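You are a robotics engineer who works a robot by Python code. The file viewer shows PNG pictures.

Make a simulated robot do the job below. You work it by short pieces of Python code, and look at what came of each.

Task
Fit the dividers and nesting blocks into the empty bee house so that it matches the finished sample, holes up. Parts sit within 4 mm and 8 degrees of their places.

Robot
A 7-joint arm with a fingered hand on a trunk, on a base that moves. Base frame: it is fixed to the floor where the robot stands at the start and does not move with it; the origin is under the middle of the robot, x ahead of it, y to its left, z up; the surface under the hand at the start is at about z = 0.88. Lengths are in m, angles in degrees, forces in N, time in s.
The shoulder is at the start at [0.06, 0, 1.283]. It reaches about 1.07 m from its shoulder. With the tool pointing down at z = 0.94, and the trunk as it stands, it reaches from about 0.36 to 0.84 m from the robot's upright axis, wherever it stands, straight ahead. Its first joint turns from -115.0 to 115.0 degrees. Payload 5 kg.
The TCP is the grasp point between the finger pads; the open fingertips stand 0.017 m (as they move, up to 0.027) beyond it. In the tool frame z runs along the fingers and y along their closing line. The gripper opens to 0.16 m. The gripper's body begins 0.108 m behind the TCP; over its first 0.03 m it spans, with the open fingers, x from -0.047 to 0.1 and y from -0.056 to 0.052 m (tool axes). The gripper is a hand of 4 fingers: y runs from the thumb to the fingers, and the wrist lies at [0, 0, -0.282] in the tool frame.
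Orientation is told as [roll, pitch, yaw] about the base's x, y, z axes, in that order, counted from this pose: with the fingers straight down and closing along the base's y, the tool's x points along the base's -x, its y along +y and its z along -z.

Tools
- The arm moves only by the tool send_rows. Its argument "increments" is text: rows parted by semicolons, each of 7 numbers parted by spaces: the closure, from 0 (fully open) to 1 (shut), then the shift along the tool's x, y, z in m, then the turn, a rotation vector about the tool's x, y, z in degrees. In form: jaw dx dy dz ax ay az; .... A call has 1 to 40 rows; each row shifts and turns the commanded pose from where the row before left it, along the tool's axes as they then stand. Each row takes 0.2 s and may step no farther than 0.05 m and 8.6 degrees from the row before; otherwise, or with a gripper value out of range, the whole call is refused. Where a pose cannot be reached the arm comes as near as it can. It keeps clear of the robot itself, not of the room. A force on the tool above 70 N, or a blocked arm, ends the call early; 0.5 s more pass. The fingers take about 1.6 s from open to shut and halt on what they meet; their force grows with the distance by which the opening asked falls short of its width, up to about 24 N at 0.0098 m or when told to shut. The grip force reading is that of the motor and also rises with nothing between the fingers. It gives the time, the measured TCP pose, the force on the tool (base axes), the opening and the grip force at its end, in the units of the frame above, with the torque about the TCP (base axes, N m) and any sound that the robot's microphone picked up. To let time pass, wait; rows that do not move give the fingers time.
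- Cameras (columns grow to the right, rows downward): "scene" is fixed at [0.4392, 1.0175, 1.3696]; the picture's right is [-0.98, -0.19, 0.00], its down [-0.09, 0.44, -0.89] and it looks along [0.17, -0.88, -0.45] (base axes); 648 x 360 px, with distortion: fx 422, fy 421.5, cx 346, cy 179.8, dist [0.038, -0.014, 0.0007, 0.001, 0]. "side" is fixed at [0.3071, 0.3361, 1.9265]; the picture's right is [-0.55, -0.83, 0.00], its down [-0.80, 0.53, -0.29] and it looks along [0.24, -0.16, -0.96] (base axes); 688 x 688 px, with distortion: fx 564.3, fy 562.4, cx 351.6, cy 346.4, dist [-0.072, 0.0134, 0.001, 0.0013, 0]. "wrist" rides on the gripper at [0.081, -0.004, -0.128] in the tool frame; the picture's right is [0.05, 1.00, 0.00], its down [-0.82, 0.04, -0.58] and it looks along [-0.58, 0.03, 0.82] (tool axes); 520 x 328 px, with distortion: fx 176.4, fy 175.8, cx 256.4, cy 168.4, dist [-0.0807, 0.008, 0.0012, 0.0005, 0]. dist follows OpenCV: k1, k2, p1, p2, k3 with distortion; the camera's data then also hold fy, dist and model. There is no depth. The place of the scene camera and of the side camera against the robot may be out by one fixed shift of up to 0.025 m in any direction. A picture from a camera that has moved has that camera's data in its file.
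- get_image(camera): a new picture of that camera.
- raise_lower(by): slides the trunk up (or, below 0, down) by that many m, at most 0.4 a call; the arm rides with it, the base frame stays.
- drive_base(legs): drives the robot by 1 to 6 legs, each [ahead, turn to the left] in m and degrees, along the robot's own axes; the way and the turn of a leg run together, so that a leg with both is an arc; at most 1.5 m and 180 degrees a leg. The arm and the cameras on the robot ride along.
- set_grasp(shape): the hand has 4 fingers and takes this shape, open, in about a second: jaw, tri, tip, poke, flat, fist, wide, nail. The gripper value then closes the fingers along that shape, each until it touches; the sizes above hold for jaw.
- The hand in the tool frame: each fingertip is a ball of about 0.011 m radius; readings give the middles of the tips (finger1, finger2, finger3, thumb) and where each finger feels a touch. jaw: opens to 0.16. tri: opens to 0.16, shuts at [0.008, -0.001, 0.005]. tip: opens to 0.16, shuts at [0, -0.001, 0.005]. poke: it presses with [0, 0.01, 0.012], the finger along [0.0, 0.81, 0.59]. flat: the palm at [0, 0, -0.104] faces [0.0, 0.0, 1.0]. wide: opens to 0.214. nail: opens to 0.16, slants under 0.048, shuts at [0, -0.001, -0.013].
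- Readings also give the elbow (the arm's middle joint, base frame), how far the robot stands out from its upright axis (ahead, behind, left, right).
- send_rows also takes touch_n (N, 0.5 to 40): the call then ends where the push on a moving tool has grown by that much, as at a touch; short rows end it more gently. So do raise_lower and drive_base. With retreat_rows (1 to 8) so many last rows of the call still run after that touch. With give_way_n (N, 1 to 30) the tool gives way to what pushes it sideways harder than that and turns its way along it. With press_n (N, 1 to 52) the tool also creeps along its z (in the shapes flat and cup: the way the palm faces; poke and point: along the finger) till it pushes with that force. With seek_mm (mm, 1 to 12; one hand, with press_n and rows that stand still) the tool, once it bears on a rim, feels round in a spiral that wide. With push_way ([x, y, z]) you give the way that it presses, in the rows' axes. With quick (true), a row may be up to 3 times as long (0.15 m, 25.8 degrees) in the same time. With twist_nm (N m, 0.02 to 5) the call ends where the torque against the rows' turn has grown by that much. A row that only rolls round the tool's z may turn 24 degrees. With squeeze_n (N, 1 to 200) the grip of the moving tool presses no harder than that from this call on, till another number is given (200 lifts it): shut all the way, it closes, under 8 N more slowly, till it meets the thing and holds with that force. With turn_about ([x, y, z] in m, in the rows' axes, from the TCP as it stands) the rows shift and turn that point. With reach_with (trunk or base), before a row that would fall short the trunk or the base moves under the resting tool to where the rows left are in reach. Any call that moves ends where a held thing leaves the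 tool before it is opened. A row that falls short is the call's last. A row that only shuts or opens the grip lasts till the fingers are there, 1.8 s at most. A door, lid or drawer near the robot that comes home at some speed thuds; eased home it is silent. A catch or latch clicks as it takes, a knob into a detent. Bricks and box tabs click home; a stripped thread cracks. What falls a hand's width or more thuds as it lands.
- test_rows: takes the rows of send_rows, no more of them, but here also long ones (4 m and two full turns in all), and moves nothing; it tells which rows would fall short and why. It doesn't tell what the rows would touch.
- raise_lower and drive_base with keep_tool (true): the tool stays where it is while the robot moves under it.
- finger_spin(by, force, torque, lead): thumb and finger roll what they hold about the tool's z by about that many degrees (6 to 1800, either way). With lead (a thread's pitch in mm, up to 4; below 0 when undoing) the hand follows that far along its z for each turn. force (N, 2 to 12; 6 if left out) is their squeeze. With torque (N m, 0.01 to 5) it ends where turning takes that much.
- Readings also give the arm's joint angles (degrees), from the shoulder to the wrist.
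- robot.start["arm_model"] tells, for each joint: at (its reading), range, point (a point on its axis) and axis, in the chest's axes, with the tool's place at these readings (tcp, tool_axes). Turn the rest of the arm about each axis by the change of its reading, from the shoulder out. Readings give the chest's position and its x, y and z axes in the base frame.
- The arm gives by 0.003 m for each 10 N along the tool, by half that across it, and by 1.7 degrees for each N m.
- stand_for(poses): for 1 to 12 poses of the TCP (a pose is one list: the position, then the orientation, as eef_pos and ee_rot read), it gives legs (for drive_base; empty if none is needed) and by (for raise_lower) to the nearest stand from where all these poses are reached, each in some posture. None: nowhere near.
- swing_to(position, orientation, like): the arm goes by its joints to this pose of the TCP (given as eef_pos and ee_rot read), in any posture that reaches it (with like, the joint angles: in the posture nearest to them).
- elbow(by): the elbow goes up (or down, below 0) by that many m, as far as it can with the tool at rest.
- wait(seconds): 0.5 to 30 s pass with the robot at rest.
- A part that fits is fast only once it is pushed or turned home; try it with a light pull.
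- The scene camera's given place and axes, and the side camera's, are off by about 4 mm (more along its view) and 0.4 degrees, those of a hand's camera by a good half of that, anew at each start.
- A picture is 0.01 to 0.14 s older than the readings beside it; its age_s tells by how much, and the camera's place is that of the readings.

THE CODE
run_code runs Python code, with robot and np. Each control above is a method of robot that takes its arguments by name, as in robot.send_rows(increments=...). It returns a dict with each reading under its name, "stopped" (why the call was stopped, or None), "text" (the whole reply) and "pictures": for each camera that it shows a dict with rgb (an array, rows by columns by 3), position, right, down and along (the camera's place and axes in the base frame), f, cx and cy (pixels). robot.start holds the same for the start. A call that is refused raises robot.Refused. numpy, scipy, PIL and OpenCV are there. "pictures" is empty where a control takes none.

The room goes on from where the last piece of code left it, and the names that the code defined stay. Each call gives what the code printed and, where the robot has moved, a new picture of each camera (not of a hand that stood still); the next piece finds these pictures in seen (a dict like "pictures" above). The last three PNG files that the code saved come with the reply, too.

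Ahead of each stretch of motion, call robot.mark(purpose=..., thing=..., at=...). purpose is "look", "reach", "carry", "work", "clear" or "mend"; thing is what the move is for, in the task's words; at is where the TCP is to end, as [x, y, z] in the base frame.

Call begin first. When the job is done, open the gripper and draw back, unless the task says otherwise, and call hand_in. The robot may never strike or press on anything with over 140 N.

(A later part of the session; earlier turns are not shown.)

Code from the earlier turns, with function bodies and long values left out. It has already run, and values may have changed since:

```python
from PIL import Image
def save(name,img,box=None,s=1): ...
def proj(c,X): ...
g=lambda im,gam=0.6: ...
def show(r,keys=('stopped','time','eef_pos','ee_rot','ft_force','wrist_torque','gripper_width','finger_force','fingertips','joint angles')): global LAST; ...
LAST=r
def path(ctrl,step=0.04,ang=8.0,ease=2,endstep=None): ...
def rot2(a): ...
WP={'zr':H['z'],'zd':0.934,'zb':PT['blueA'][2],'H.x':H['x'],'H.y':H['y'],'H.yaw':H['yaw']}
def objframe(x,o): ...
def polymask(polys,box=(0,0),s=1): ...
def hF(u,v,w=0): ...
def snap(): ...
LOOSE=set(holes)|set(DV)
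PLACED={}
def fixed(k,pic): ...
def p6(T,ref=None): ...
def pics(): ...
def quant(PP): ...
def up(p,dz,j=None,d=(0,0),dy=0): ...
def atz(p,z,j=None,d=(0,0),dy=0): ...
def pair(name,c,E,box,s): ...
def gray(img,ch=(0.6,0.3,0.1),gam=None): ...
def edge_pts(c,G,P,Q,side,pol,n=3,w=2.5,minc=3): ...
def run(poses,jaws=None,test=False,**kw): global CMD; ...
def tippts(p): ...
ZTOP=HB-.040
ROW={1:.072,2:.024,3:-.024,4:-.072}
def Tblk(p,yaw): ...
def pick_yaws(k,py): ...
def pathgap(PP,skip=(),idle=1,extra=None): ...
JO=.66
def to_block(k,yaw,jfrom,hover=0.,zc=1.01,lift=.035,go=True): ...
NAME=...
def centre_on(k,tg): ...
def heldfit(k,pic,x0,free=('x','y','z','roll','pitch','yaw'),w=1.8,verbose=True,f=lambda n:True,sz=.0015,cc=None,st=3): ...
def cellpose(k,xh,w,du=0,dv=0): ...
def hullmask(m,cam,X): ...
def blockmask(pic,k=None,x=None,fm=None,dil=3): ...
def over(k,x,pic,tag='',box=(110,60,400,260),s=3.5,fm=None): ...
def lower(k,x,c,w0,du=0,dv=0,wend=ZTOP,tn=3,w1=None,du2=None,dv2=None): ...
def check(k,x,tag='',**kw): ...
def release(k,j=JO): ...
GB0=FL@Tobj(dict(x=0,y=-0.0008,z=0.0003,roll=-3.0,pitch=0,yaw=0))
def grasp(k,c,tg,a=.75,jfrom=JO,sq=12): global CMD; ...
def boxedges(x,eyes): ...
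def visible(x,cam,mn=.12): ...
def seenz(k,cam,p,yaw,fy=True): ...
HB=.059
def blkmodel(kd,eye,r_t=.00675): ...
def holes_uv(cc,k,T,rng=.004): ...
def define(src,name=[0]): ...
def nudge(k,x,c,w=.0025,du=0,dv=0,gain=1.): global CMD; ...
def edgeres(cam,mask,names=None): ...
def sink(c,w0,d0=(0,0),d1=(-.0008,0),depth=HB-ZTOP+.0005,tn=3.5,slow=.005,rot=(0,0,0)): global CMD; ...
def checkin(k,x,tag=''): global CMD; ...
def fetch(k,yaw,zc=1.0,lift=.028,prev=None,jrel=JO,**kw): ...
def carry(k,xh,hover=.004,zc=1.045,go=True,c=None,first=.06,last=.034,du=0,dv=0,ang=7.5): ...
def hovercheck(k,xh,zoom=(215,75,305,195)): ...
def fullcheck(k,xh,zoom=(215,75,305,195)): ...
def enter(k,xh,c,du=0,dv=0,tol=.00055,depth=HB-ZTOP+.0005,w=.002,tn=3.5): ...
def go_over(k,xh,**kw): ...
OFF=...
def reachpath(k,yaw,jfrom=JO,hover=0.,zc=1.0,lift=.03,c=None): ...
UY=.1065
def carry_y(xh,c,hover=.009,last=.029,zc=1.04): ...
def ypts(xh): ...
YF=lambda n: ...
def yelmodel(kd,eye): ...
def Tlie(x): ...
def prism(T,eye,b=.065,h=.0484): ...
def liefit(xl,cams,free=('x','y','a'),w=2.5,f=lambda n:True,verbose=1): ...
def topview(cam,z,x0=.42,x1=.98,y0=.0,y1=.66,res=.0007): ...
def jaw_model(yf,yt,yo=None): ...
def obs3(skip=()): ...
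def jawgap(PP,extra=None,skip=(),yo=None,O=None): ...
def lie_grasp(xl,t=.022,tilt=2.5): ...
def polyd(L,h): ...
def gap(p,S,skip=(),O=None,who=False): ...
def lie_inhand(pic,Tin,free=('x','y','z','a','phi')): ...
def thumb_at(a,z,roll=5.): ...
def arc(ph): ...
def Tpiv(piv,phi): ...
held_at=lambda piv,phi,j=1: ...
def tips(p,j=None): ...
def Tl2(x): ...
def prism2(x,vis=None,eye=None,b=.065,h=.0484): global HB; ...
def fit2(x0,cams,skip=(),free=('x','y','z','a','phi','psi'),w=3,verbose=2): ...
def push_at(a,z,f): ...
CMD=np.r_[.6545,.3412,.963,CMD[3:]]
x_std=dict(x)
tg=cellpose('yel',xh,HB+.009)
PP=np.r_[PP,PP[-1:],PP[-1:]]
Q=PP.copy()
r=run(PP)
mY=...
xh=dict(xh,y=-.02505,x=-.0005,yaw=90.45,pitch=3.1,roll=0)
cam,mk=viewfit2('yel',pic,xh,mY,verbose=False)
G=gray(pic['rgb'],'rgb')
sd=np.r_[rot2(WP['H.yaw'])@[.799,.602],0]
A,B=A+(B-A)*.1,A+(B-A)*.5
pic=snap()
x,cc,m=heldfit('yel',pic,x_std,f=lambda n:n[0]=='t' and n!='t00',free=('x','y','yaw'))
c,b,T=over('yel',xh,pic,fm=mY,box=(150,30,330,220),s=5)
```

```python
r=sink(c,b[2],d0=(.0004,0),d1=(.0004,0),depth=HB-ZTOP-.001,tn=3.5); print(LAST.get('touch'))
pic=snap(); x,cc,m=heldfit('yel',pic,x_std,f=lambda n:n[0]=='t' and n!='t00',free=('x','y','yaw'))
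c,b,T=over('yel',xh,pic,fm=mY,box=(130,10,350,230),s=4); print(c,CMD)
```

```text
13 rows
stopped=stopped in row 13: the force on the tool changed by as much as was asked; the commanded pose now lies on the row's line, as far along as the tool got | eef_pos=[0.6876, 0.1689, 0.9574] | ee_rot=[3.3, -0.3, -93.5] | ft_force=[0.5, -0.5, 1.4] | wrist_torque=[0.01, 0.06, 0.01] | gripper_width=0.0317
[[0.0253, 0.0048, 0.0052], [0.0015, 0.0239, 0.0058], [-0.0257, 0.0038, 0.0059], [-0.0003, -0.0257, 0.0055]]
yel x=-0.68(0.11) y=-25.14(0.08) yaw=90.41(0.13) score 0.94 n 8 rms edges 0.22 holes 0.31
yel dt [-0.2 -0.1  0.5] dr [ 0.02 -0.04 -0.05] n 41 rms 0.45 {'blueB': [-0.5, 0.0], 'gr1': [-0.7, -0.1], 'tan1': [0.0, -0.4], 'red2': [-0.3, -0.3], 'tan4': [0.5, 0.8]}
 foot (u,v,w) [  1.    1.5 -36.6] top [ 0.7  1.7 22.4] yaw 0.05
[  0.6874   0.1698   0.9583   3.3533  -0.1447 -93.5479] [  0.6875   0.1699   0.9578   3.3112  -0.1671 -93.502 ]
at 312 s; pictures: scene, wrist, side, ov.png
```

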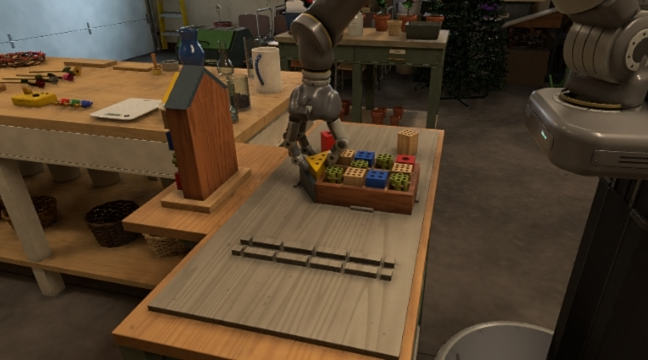

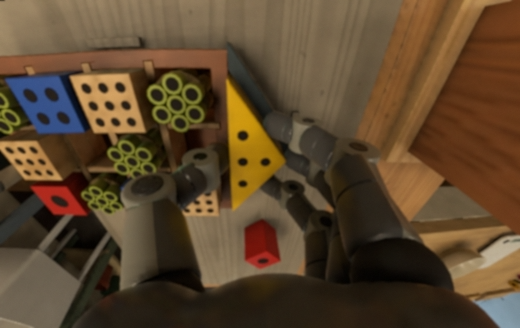

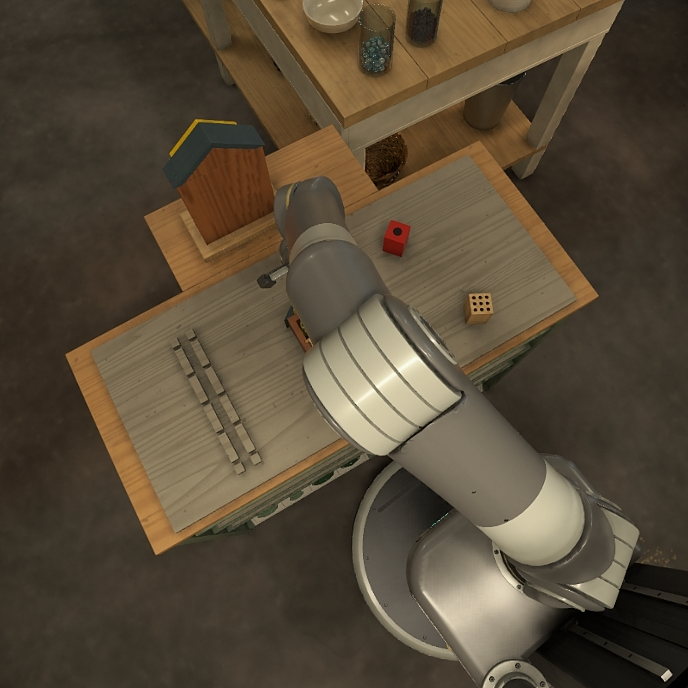

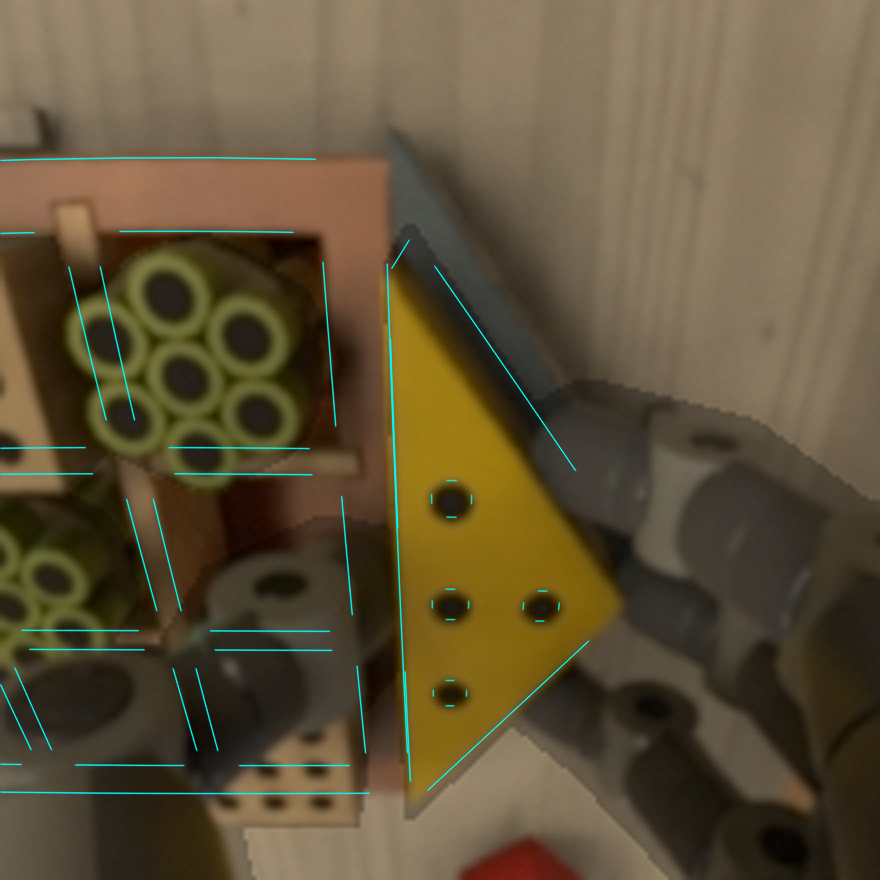

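```python
CMD=c.copy(); robot.mark(purpose='clear',thing=NAME['yel'],at=list(CMD[:3]+[0,-.03,.06]))
r=run(np.array([up(CMD,0,1),up(CMD,0,.6),up(CMD,0,.6)])); show(r,('stopped','gripper_width','fingertips','touch')); PLACED['yel']=hF(UY,0,ZTOP)
k='red1'; yaw=min(pick_yaws(k,-90),key=lambda y:abs(y+54)); tg=p6(Tblk(objframe(WP,k)[0],yaw)@np.linalg.inv(GB0),yaw); c=CMD.copy()
m1=atz(c,1.01,.5,(0,-.05),8); PA=quant(path([up(c,0,.6),up(c,.03,.6),atz(c,1.008,.56,(0,-.012),2),m1],step=.03)); print(jawgap(PA[2:]))
r=run(PA); show(r,('stopped','eef_pos'))
robot.mark(purpose='reach',thing=NAME['red'],at=list(tg[:3])); r=robot.set_grasp(shape='tip'); show(r,('stopped','gripper_width','fingertips'))
c=CMD.copy(); PB=quant(path([up(c,0,0),atz((c+tg)/2,1.012,.35),atz(tg,1.008,JO,(0,.02),-3),up(tg,.038,JO),up(tg,.025,JO)],step=.03)); print(len(PB),pathgap(PB))
r=run(np.r_[PB,PB[-1:]]); show(r,('stopped','eef_pos','ee_rot','gripper_width','fingertips','joint angles'))
c,s=centre_on(k,tg); print('off',((c-CMD)[:3]*1000).round(1))
P=pics(); save('c.png',g(P['scene']['rgb'],.8),(280,110,440,230),7)
```

```text
stopped=None | gripper_width=0.0645 | fingertips=[[0.0306, 0.0419, 0.0057], [-0.0002, 0.0429, 0.0059], [-0.0289, 0.042, 0.0063], [0.0003, -0.0451, 0.003]] | touch=None
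(np.float64(15.5), 'yel', 0.0)
stopped=None | eef_pos=[0.6867, 0.1191, 1.0093]
stopped=None | gripper_width=0.1594 | fingertips=[[0.0301, 0.1193, -0.011], [0.0002, 0.0903, 0.0068], [-0.0297, 0.1153, -0.0082], [-0.0003, -0.0897, 0.0045]]
9 (np.float64(15.2), 'red1', 8.0)
stopped=None | eef_pos=[0.6974, -0.0214, 0.9774] | ee_rot=[2.9, 0.2, -53.8] | gripper_width=0.0585 | fingertips=[[0.0301, 0.1244, -0.0144], [-0.0001, 0.0376, 0.0075], [-0.0298, 0.125, -0.0152], [0.0, -0.0452, 0.0052]] | joint angles=[2.8, 41.3, -24.1, 94.8, 10.1, 55.7, -86.8]
top seen off by [-1.9 -0.7] 0.0 0.91
off [ 2.7 -2.9 -1.4]
at 318 s; pictures: scene, wrist, side, c.png
```

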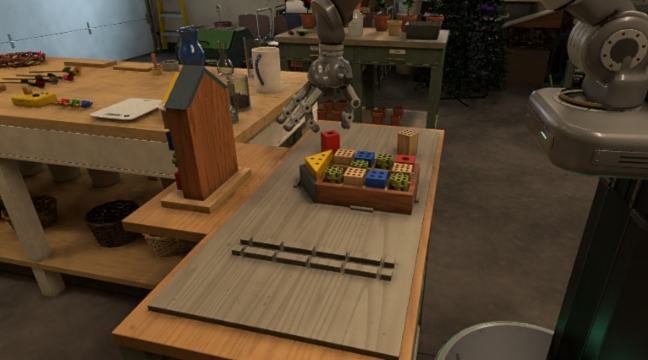

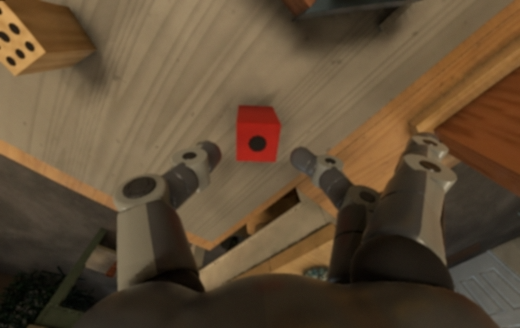

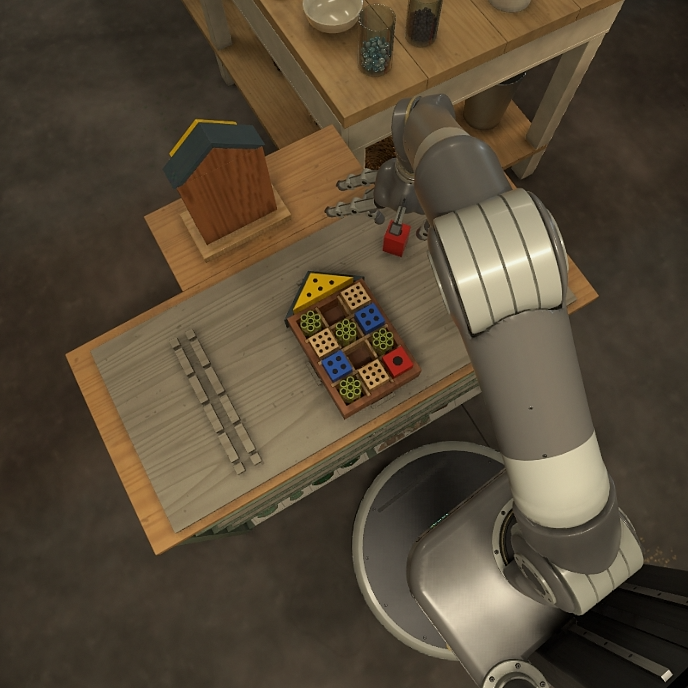

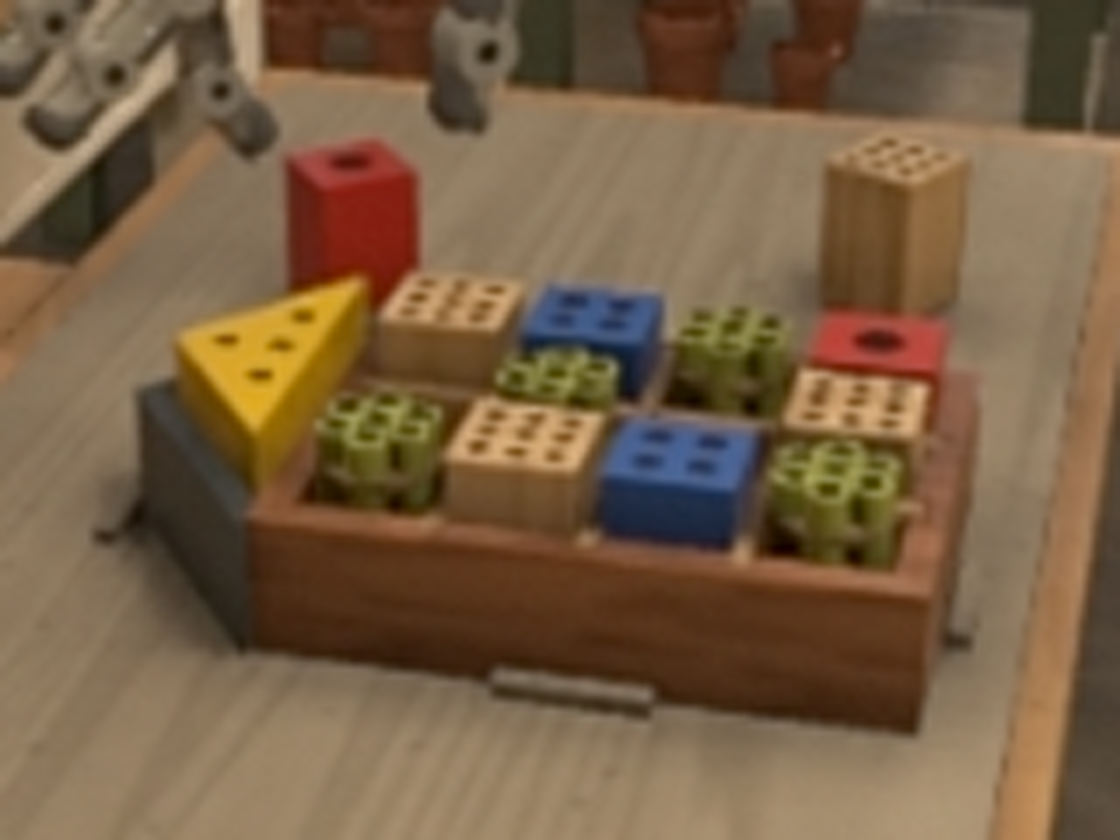

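```python
x=grasp(k,c,tg); print(LAST['fingertips'])
```

```text
stopped=None | eef_pos=[0.6927, -0.0172, 0.9539] | ee_rot=[2.9, 0.2, -53.9] | ft_force=[0.4, 0.3, -0.5] | gripper_width=0.0366 | finger_force=12.2 | touch=[None, [0.0002, 0.0203, 0.0062], None, [0.0003, -0.0212, 0.0044]]
red1 x=1.08(0.17) y=-1.28(0.07) z=1.14(0.27) roll=-3.01(0.23) pitch=-0.27(0.14) yaw=-0.33(0.29) score 0.92 n 29 rms edges 0.20 holes 0.01
   {'t0': [0.1, 0.05, -0.0, 0.05], 't1': [-0.05, -0.35, -0.5, 0.1], 't2': [-0.05, 0.3, -0.05, -0.05], 'bot': [-0.1, -0.0, 0.05, 0.1, -0.0], 'v1': [0.2, -0.05, -0.0, -0.05], 'v-1': [0.1, 0.05, 0.05, -0.1], 't3': [0.15, -0.65, -0.3, -0.0]}
[[0.0301, 0.1088, -0.003], [0.0, 0.0276, 0.0059], [-0.0301, 0.1089, -0.0026], [0.0001, -0.031, 0.0042]]
at 321 s; pictures: scene, wrist, side, w.png
```

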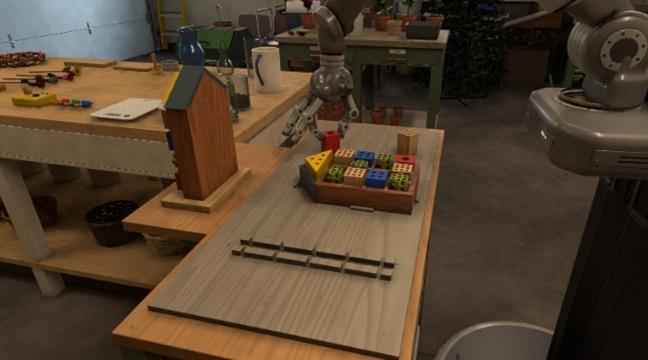

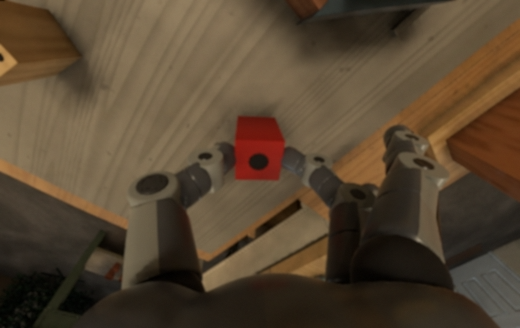

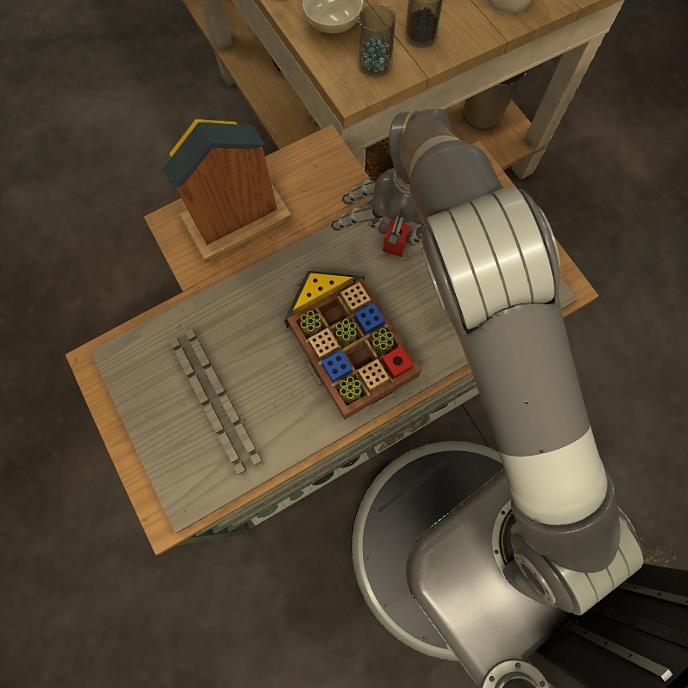

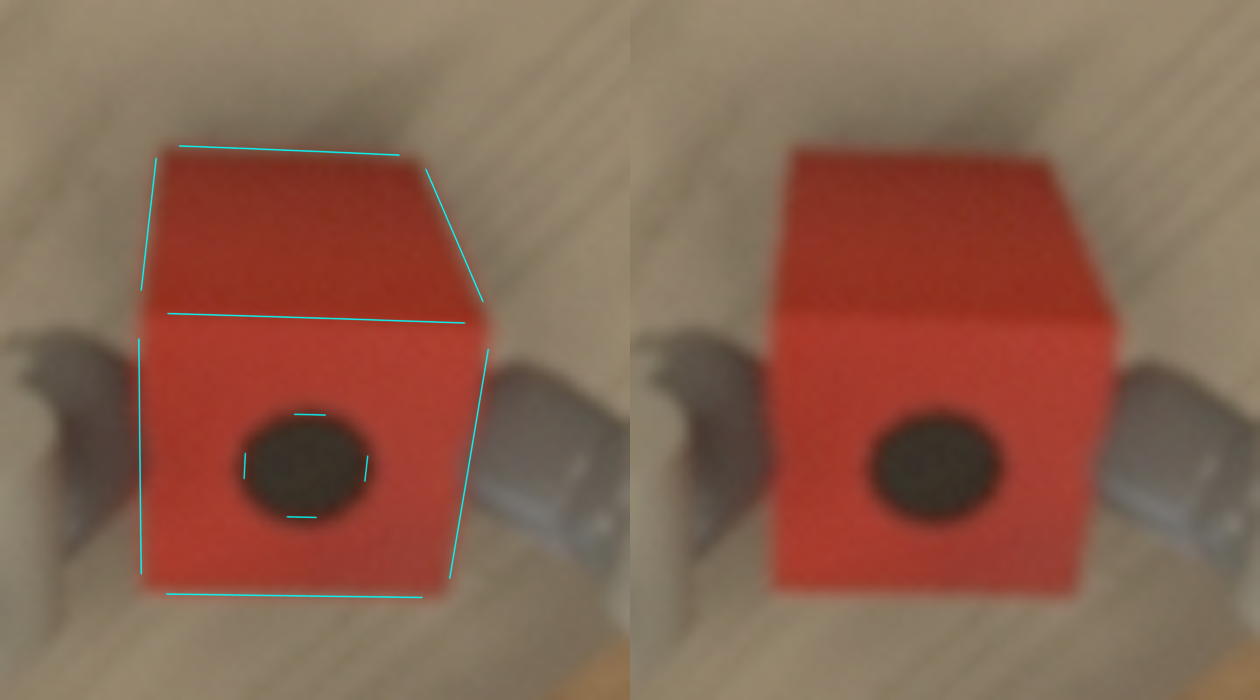

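```python
xh=x; x,c,b=go_over(k,xh,du=.001,dv=-.001)
```

```text
red1 rows 16 fingers (np.float64(27.7), 'gr2', 14.0) with block (np.float64(17.6), 'tan2', 9.0) target [  0.6292   0.1721   1.0059   3.0156   0.2553 -92.8084]
16 every row is in reach
fingertips at the last pose, as now bent (base frame): [[0.737, 0.197, 1.015], [0.654, 0.171, 1.002], [0.734, 0.137, 1.015], [0.596, 0.174, 1.001]]
red1 rows 16 fingers (np.float64(27.7), 'gr2', 14.0) with block (np.float64(17.6), 'tan2', 9.0) target [  0.6292   0.1721   1.0059   3.0156   0.2553 -92.8084]
stopped=None | eef_pos=[0.6263, 0.1735, 1.0063] | ee_rot=[2.7, 0.4, -92.8] | gripper_width=0.0365 | finger_force=12.0 | joint angles=[-30.3, 29.3, -36.2, 114.2, 13.5, 48.4, -28.8]
red1 x=1.14(0.17) y=-1.24(0.09) z=1.08(0.27) roll=-2.73(0.28) pitch=-0.17(0.15) yaw=-0.14(0.35) score 0.91 n 28 rms edges 0.26 holes 0.06
   {'t0': [-0.02, -0.02, 0.08, 0.08], 't1': [-0.21, -0.46, 0.14], 't2': [-0.1, 0.1, 0.05, -0.05], 'bot': [0.01, 0.46, -0.04, -0.29, 0.01], 'v1': [0.24, 0.0, 0.66, -0.48], 'v-1': [0.04, -0.02, 0.08, -0.03], 't3': [0.03, -0.66, -0.31, 0.24]}
red1 dt [-0.  -0.2  0.3] dr [ 0.01 -0.02 -0.01] n 37 rms 0.44 {'gr3': [0.1, 0.1], 'blueB': [-0.3, 0.2], 'gr1': [-0.4, 0.1], 'tan1': [0.2, -0.2], 'tan4': [0.6, 1.1]}
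 foot (u,v,w) [-1.1  0.2  9.6] top [-1.2 -0.  68.6] yaw 0.14
seen - commanded [-2.2  1.2  0.6 -0.2  0.2 -0.1]
at 324 s; pictures: scene, wrist, side, ov.png, w.png
```

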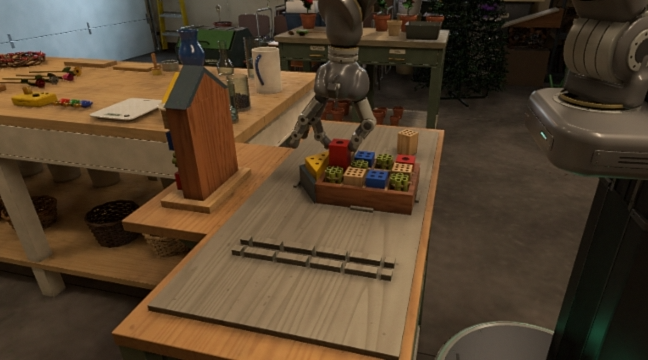

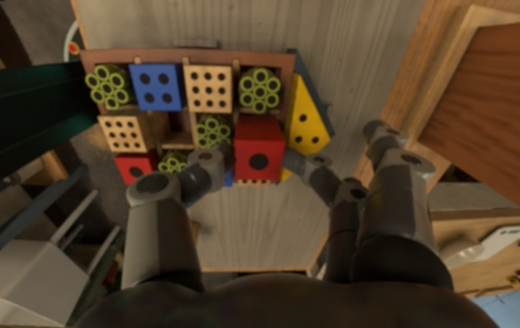

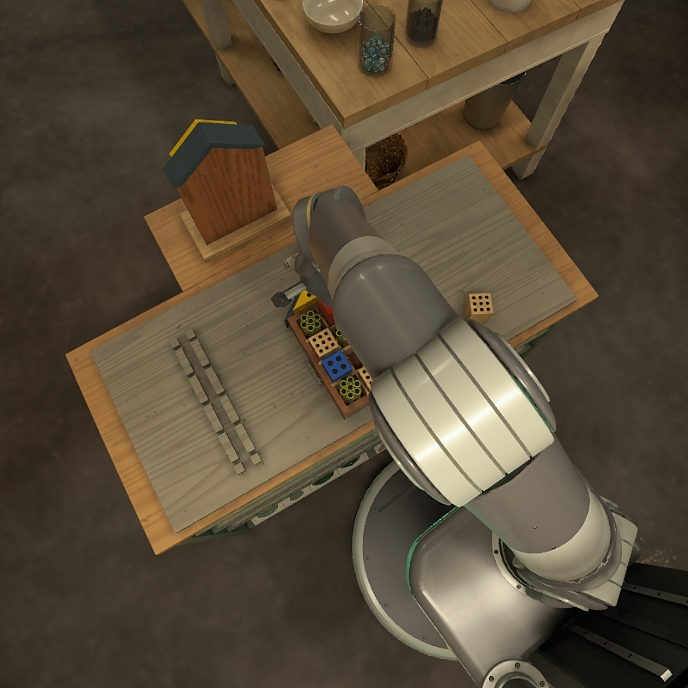

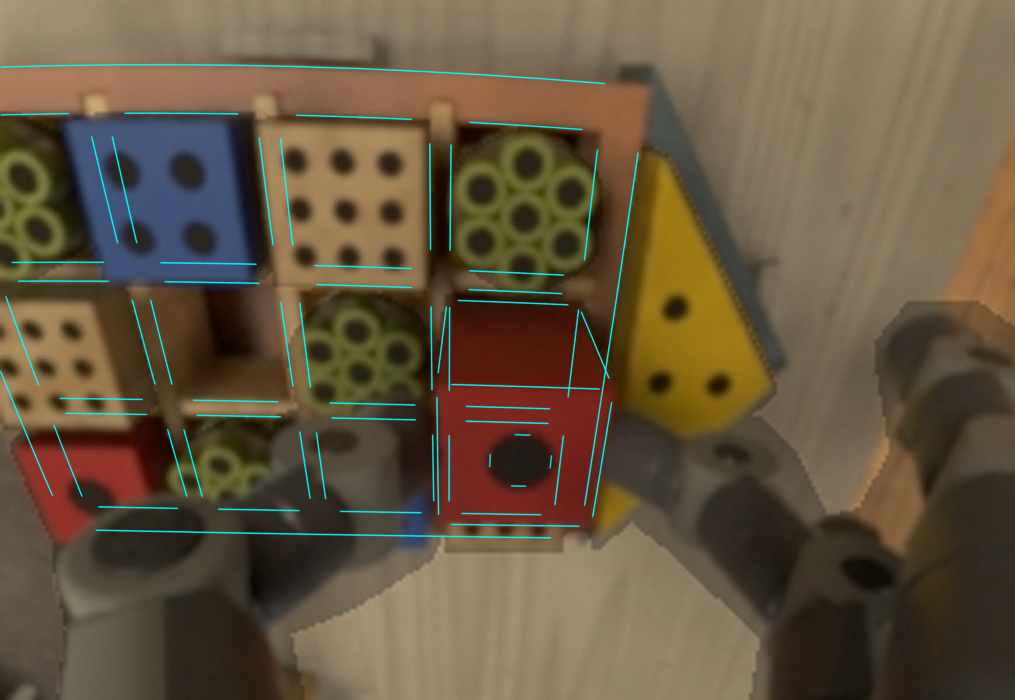

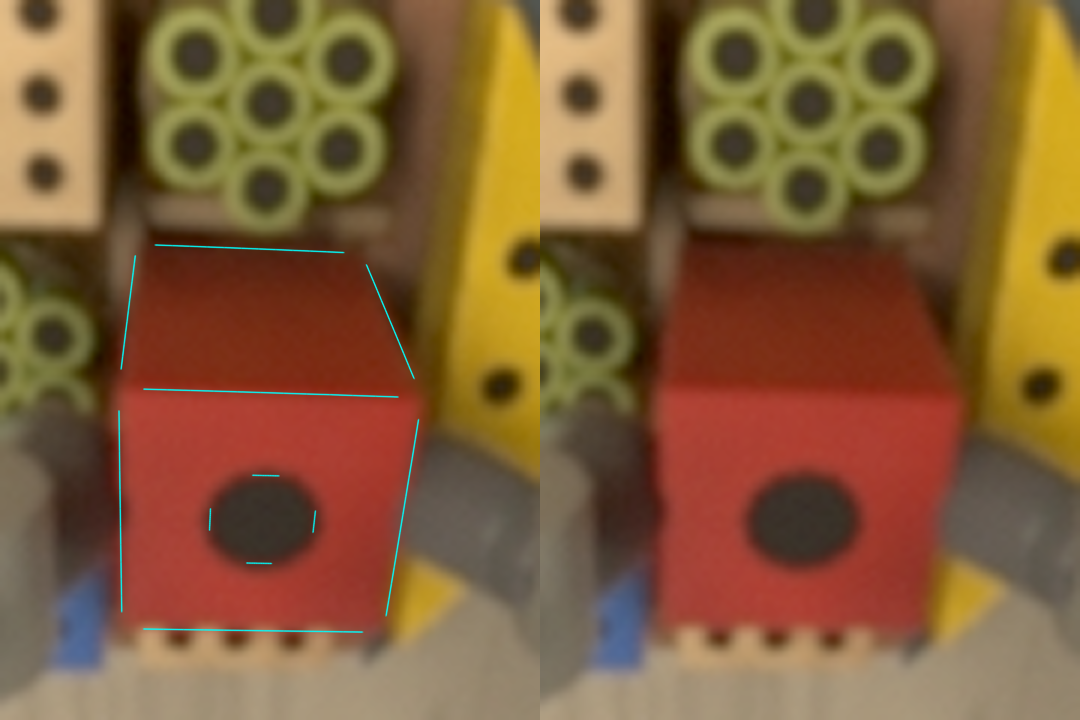

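```python
c,b,T=over(k,x,snap(),learn=True)
xh=dict(x,roll=-2.9,pitch=-.22)
y,c,b,ok=enter(k,xh,c,tol=.0008,depth=HB-.042,w=.0025)
```

```text
red1 dt [-0.  -0.2  0.5] dr [ 0.01 -0.03 -0.01] n 38 rms 0.43 {'gr3': [-0.0, 0.1], 'blueB': [-0.4, 0.2], 'gr1': [-0.4, 0.1], 'tan1': [0.1, -0.2], 'tan4': [0.5, 1.0]}
 foot (u,v,w) [-1.1  0.3  9.8] top [-1.2  0.  68.8] yaw 0.14
red1 dt [-0.3 -1.  -0.7] dr [0.01 0.05 0.02] n 39 rms 0.38 {'gr3': [0.1, 0.2], 'blueB': [-0.5, 0.3], 'gr1': [-1.2, 0.2], 'tan1': [-0.4, -0.1], 'tan4': [0.7, 1.4]}
 foot (u,v,w) [-2.1 -0.4  2.2] top [-1.9 -0.7 61.2] yaw -0.14
red1 dt [ 0.3 -0.6 -1.1] dr [ 0.01  0.03 -0.09] n 42 rms 0.47 {'gr3': [0.1, 0.1], 'blueB': [-0.5, 0.3], 'gr1': [-1.2, 0.4], 'tan1': [-0.3, 0.0], 'tan4': [0.7, 1.3]}
 foot (u,v,w) [0.4 0.4 1.7] top [ 0.6  0.2 60.7] yaw 0.01
7 rows
stopped=stopped in row 7: the force on the tool changed by as much as was asked; the commanded pose now lies on the row's line, as far along as the tool got | eef_pos=[0.6293, 0.1716, 0.9819] | ee_rot=[2.7, 0.3, -92.8] | ft_force=[-0.1, -0.2, 0.9] | wrist_torque=[0.0, 0.09, 0.0] | gripper_width=0.0362
red1 x=1.61(0.25) y=-1.23(0.11) z=0.35(0.41) yaw=-0.68(0.38) score 0.91 n 16 rms edges 0.22 holes 0.16
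red1 dt [-0.7 -0.6 -0.7] dr [-0.   -0.    0.01] n 43 rms 0.55 {'gr3': [-0.0, 0.0], 'blueB': [-0.4, 0.2], 'tan1': [-0.0, -0.2], 'tan4': [0.7, 1.1]}
 foot (u,v,w) [  0.9  -0.7 -16.5] top [ 1.2 -1.  42.5] yaw -0.35
at 328 s; pictures: scene, wrist, side, ov.png
```

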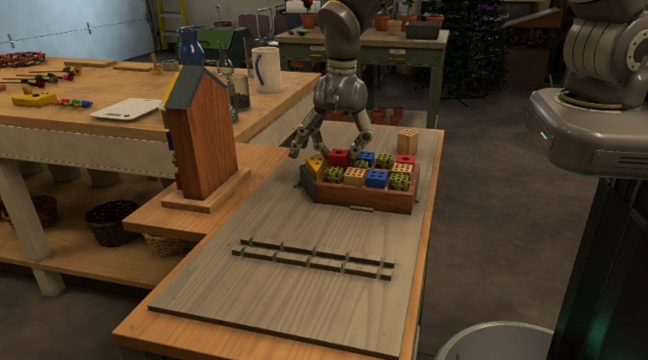

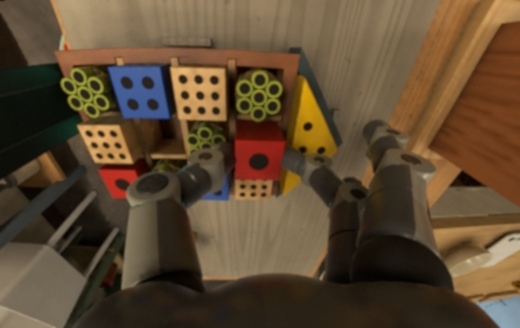

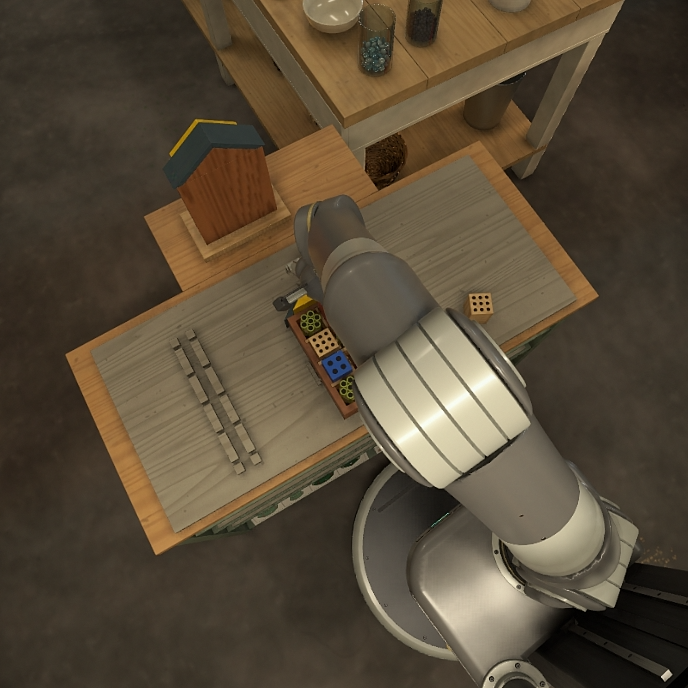

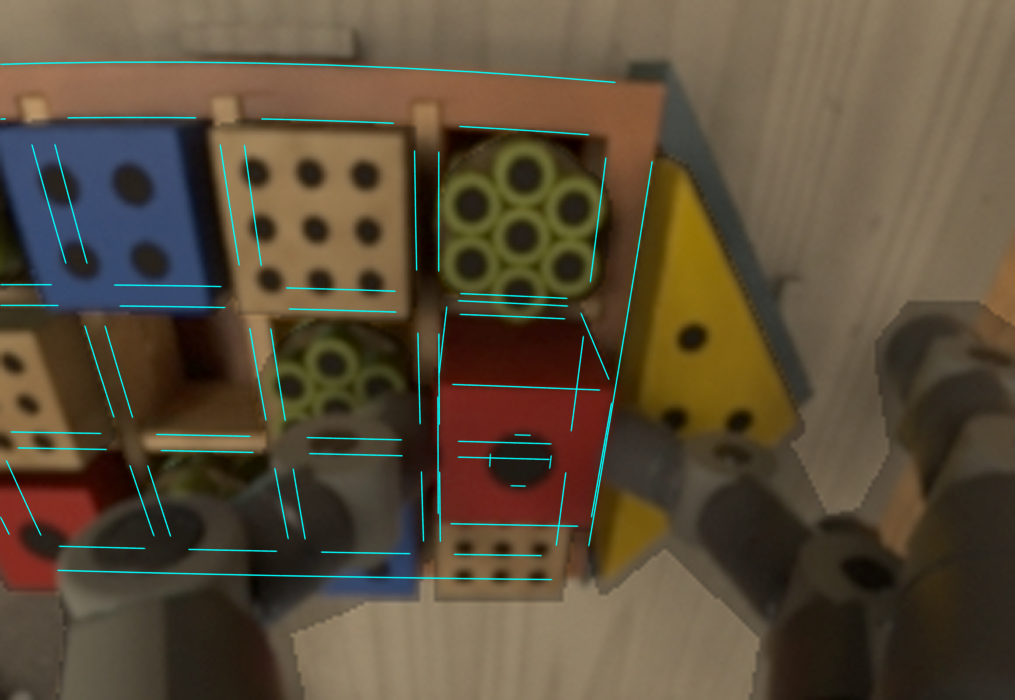

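```python
CMD=c.copy(); robot.mark(purpose='clear',thing=NAME['red'],at=list(CMD[:3]+[0,0,.02]))
r=run(np.array([up(CMD,0,1),up(CMD,.0012,JO),up(CMD,.0012,JO),up(CMD,.0012,JO)])); show(r,('stopped','eef_pos','gripper_width','ft_force')); print([l for l in r['text'].split('\n') if 'sound' in l or 'hear' in l])
PLACED[k]=hF(ROW[1],0,ZTOP); P=pics(); C_=fixed('C',P['scene']); print(seenz(k,C_,PLACED[k],WP['H.yaw'],False),seenz('tan2',C_,PLACED['tan2'],WP['H.yaw']))
save('c.png',g(P['scene']['rgb'],.8),(280,110,440,230),7)
```

```text
stopped=None | eef_pos=[0.6295, 0.1735, 0.9824] | gripper_width=0.053 | ft_force=[-0.2, -0.3, 0.4]
[]
(array([71.7, -0.1, 22.7]), np.float64(0.0), np.float64(0.94)) (array([ 72.9, -47.8,  22.6]), np.float64(-0.1), np.float64(0.54))
at 329 s; pictures: scene, wrist, side, c.png
```

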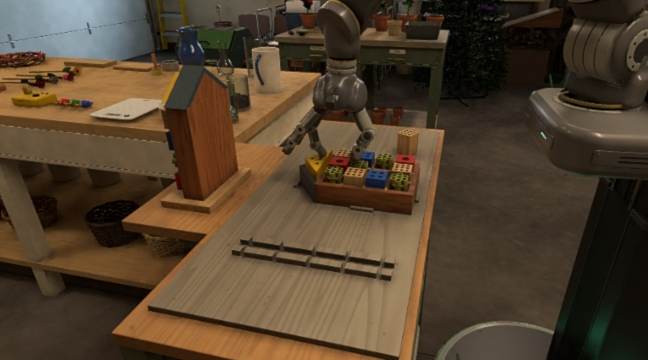

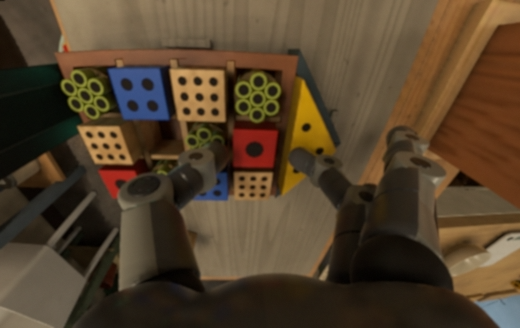

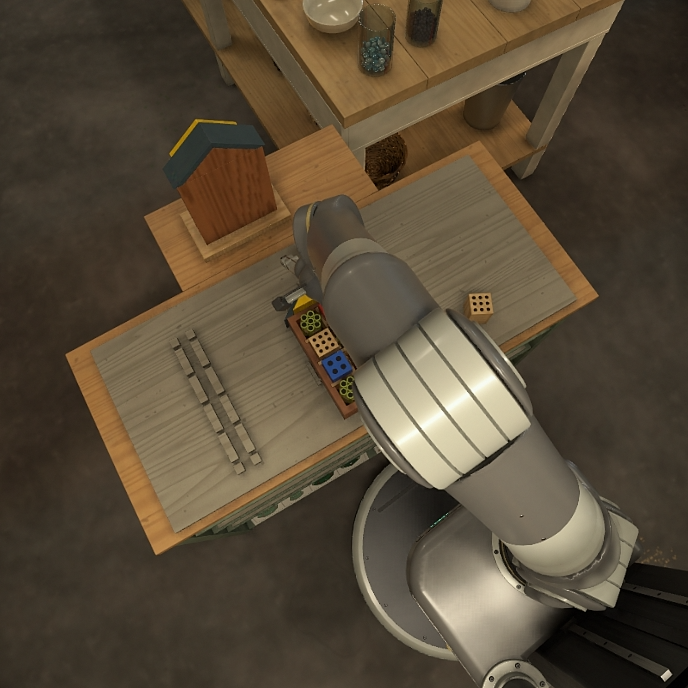

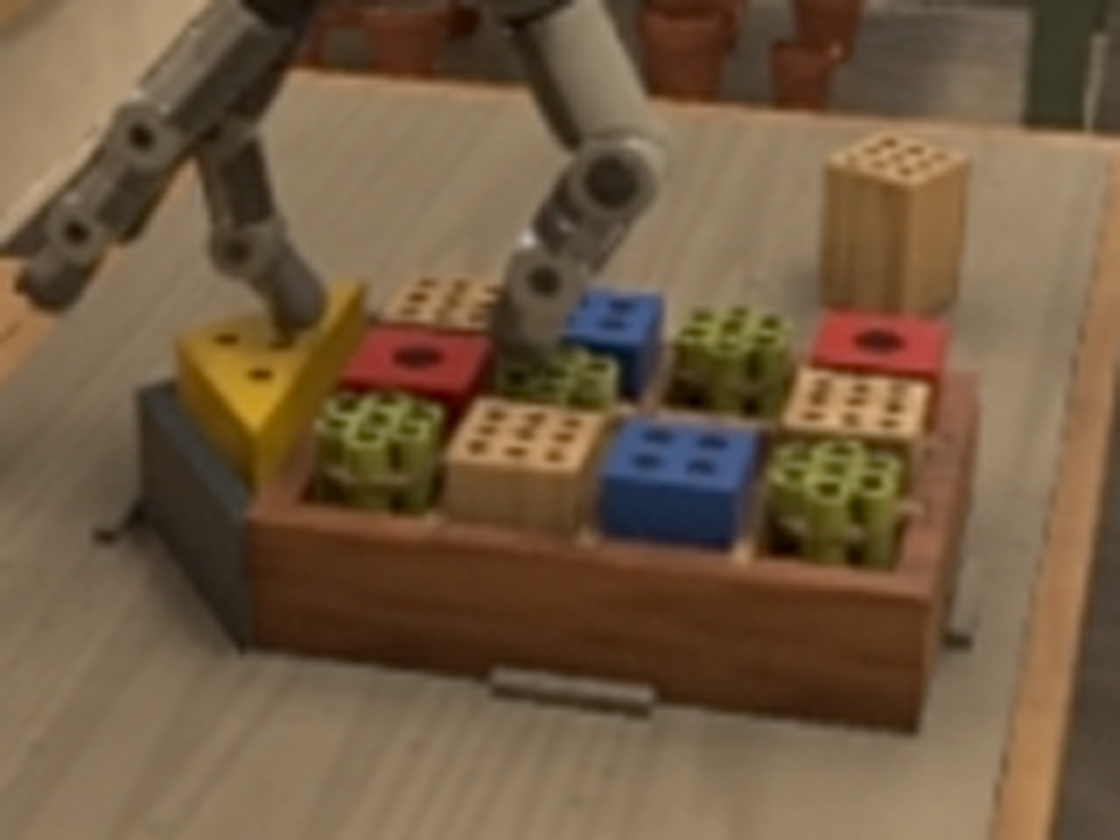

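```python
import inspect
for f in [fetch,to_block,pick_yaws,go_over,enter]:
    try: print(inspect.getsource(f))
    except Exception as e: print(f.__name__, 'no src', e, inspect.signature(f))
print(CMD, LOOSE.get('tan3'))
OFF.setdefault('red1',([0,0],.0008))
print(OFF)
P=pics()
print(P.keys())
from PIL import Image
Image.fromarray(P['side']['rgb']).save('/tmp/s.png')
Image.fromarray(P['scene']['rgb']).save('/tmp/c.png')
Image.fromarray(P['wrist']['rgb']).save('/tmp/w.png')
```

```text
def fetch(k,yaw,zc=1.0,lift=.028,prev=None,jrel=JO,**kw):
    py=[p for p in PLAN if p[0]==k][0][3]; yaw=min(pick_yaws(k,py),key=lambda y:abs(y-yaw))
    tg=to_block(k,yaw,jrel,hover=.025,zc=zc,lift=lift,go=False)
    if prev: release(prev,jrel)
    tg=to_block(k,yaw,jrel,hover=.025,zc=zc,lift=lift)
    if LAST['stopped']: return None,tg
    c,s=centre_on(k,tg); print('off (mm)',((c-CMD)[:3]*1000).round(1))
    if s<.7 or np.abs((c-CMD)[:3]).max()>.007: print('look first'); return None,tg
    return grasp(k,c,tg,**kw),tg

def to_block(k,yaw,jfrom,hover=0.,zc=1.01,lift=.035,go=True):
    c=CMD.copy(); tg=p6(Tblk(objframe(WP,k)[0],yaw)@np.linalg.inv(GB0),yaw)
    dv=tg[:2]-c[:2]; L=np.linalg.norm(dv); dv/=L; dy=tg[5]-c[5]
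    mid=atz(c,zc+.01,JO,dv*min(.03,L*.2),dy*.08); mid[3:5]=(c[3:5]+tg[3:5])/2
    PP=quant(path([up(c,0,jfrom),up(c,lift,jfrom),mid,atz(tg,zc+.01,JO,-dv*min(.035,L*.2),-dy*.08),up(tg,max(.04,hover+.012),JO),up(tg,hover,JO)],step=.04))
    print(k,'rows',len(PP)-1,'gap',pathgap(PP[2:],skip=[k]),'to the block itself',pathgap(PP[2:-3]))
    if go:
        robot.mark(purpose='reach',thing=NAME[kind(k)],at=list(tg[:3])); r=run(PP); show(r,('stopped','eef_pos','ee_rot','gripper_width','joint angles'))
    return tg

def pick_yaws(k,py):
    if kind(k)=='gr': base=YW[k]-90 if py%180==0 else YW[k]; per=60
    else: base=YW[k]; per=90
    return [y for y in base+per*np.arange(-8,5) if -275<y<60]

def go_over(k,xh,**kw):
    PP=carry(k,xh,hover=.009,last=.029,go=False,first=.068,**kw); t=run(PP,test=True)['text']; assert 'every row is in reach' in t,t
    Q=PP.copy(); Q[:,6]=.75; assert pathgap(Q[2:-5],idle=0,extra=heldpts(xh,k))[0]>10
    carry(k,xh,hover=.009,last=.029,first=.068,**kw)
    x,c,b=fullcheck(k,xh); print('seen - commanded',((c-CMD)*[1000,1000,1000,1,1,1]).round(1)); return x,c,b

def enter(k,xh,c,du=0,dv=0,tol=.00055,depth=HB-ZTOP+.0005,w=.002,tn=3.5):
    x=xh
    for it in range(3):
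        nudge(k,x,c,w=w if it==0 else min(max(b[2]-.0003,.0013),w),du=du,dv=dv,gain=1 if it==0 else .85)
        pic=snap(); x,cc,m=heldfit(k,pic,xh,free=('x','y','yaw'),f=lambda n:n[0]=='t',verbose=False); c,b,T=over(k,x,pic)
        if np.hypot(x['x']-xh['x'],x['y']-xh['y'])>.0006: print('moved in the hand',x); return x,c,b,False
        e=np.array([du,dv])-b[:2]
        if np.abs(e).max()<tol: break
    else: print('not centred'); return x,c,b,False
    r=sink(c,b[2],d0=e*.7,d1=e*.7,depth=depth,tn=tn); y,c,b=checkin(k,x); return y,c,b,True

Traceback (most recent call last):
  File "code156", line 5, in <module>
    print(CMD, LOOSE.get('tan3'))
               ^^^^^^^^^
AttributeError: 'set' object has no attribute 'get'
at 329 s; pictures: none, as the robot has not moved
```

```python
print(CMD, LOOSE)
OFF.setdefault('red1',([0,0],.0008))
print(OFF); print(PLACED.keys())
P=pics()
from PIL import Image
Image.fromarray(P['side']['rgb']).save('/tmp/s.png')
Image.fromarray(P['scene']['rgb']).save('/tmp/c.png')
Image.fromarray(P['wrist']['rgb']).save('/tmp/w.png')
print(pick_yaws('tan3',-90))
for y in pick_yaws('tan3',-90):
    if -200<y<0:
        print(y, to_block('tan3',y,JO,hover=0,zc=1.0,lift=.022,go=False))
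```

```text
[  0.6294   0.1726   0.9824   2.6352   0.4732 -92.8152] {'tan3'}
{'gr3': (array([0.0002, 0.0003]), 0.00025), 'blueB': (array([-0.0007,  0.0002]), 0.00025), 'gr1': (array([-0.0002, -0.0002]), 0.00025), 'tan1': (array([ 0.    , -0.0005]), 0.00025), 'blueA': (array([-0.0003, -0.0004]), 0.00025), 'tan2': (array([-0.0002,  0.0008]), np.float64(0.0002558408596267325)), 'gr2': (array([0.0008, 0.0009]), 0.00025), 'gr4': (array([-0.0001,  0.0011]), np.float64(0.00026224402724287426)), 'red2': (array([-0.0002, -0.0001]), np.float64(0.00026224402724287426)), 'tan4': (array([0.0007, 0.001 ]), np.float64(0.00026224402724287426)), 'red1': ([0, 0], 0.0008)}
dict_keys(['gr3', 'blueB', 'gr1', 'tan1', 'blueA', 'gr2', 'tan2', 'gr4', 'red2', 'tan4', 'yel', 'red1'])
[np.float64(-210.5999999999998), np.float64(-120.5999999999998), np.float64(-30.599999999999795), np.float64(59.400000000000205)]
tan3 rows 11 gap (np.float64(29.4), 'gr2', 0.0) to the block itself (np.float64(29.4), 'gr2', 0.0)
-120.5999999999998 [   0.4876   -0.0627    0.9532    3.        0.     -120.6   ]
tan3 rows 12 gap (np.float64(29.5), 'gr2', 0.0) to the block itself (np.float64(29.5), 'gr2', 0.0)
-30.599999999999795 [  0.4873  -0.0615   0.9532   3.       0.     -30.6   ]
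at 329 s; pictures: s.png, c.png, w.png
```

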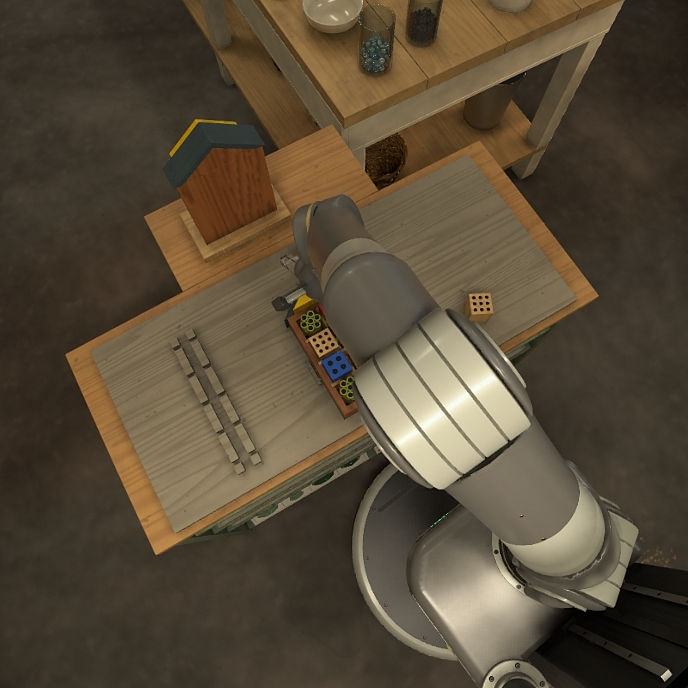

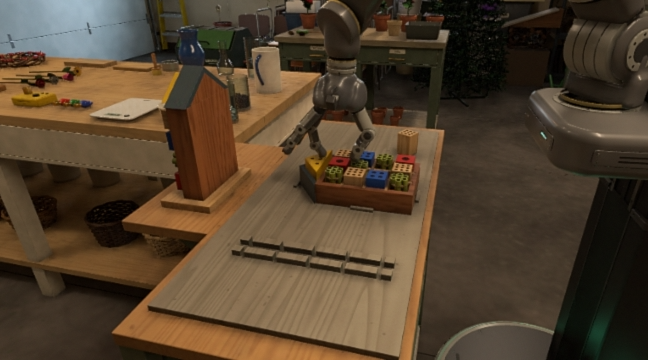

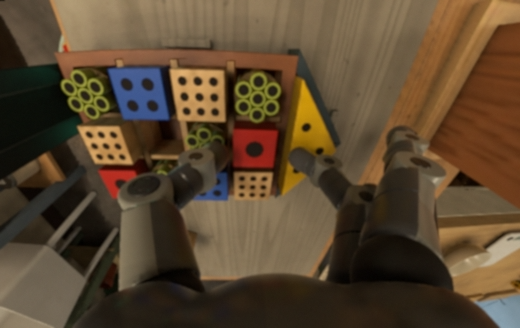

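```python
k='tan3'
x,tg=fetch(k,-121,prev=None,lift=.022)
print(x)
```

```text
tan3 rows 10 gap (np.float64(29.5), 'gr2', 0.0) to the block itself (np.float64(29.5), 'gr2', 0.0)
tan3 rows 10 gap (np.float64(29.5), 'gr2', 0.0) to the block itself (np.float64(29.5), 'gr2', 0.0)
stopped=None | eef_pos=[0.4885, -0.0653, 0.9783] | ee_rot=[3.3, 0.1, -120.5] | gripper_width=0.0537 | joint angles=[-5.2, 25.4, -42.9, 129.6, 23.9, 37.2, -39.4]
top seen off by [-1.   2.8] 0.0 0.9
off (mm) [ 2.2 -3.  -0.1]
stopped=None | eef_pos=[0.4865, -0.06, 0.9527] | ee_rot=[3.4, -0.2, -120.8] | ft_force=[0.1, -0.4, 0.2] | gripper_width=0.0361 | finger_force=11.6 | touch=[None, [0.0003, 0.0203, 0.0059], None, [0.0, -0.0208, 0.0043]]
tan3 x=0.36(0.15) y=-1.12(0.05) z=2.49(0.25) roll=-2.45(0.19) pitch=-0.00(0.15) yaw=0.11(0.21) score 0.93 n 29 rms edges 0.26 holes 0.12
   {'t0': [0.05, -0.0, 0.25, 0.3], 't1': [-0.2, -0.25, 0.05, 0.15], 't2': [-0.05, 0.15, -0.05, -0.15], 'bot': [-0.15, 0.1, -1.1, 0.3, -0.1], 'v1': [0.15, -0.0, 0.29, -0.06], 'v-1': [0.1, 0.05, 0.21, 0.01], 't3': [0.15, -0.35, 0.1, 0.15]}
{'x': np.float64(0.00035513355279277357), 'y': np.float64(-0.0011208471370561966), 'z': np.float64(0.0024895667727844882), 'roll': np.float64(-2.445694836238059), 'pitch': np.float64(-0.00038296807763706157), 'yaw': np.float64(0.11199121086107991)}
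at 334 s; pictures: scene, wrist, side, w.png
```

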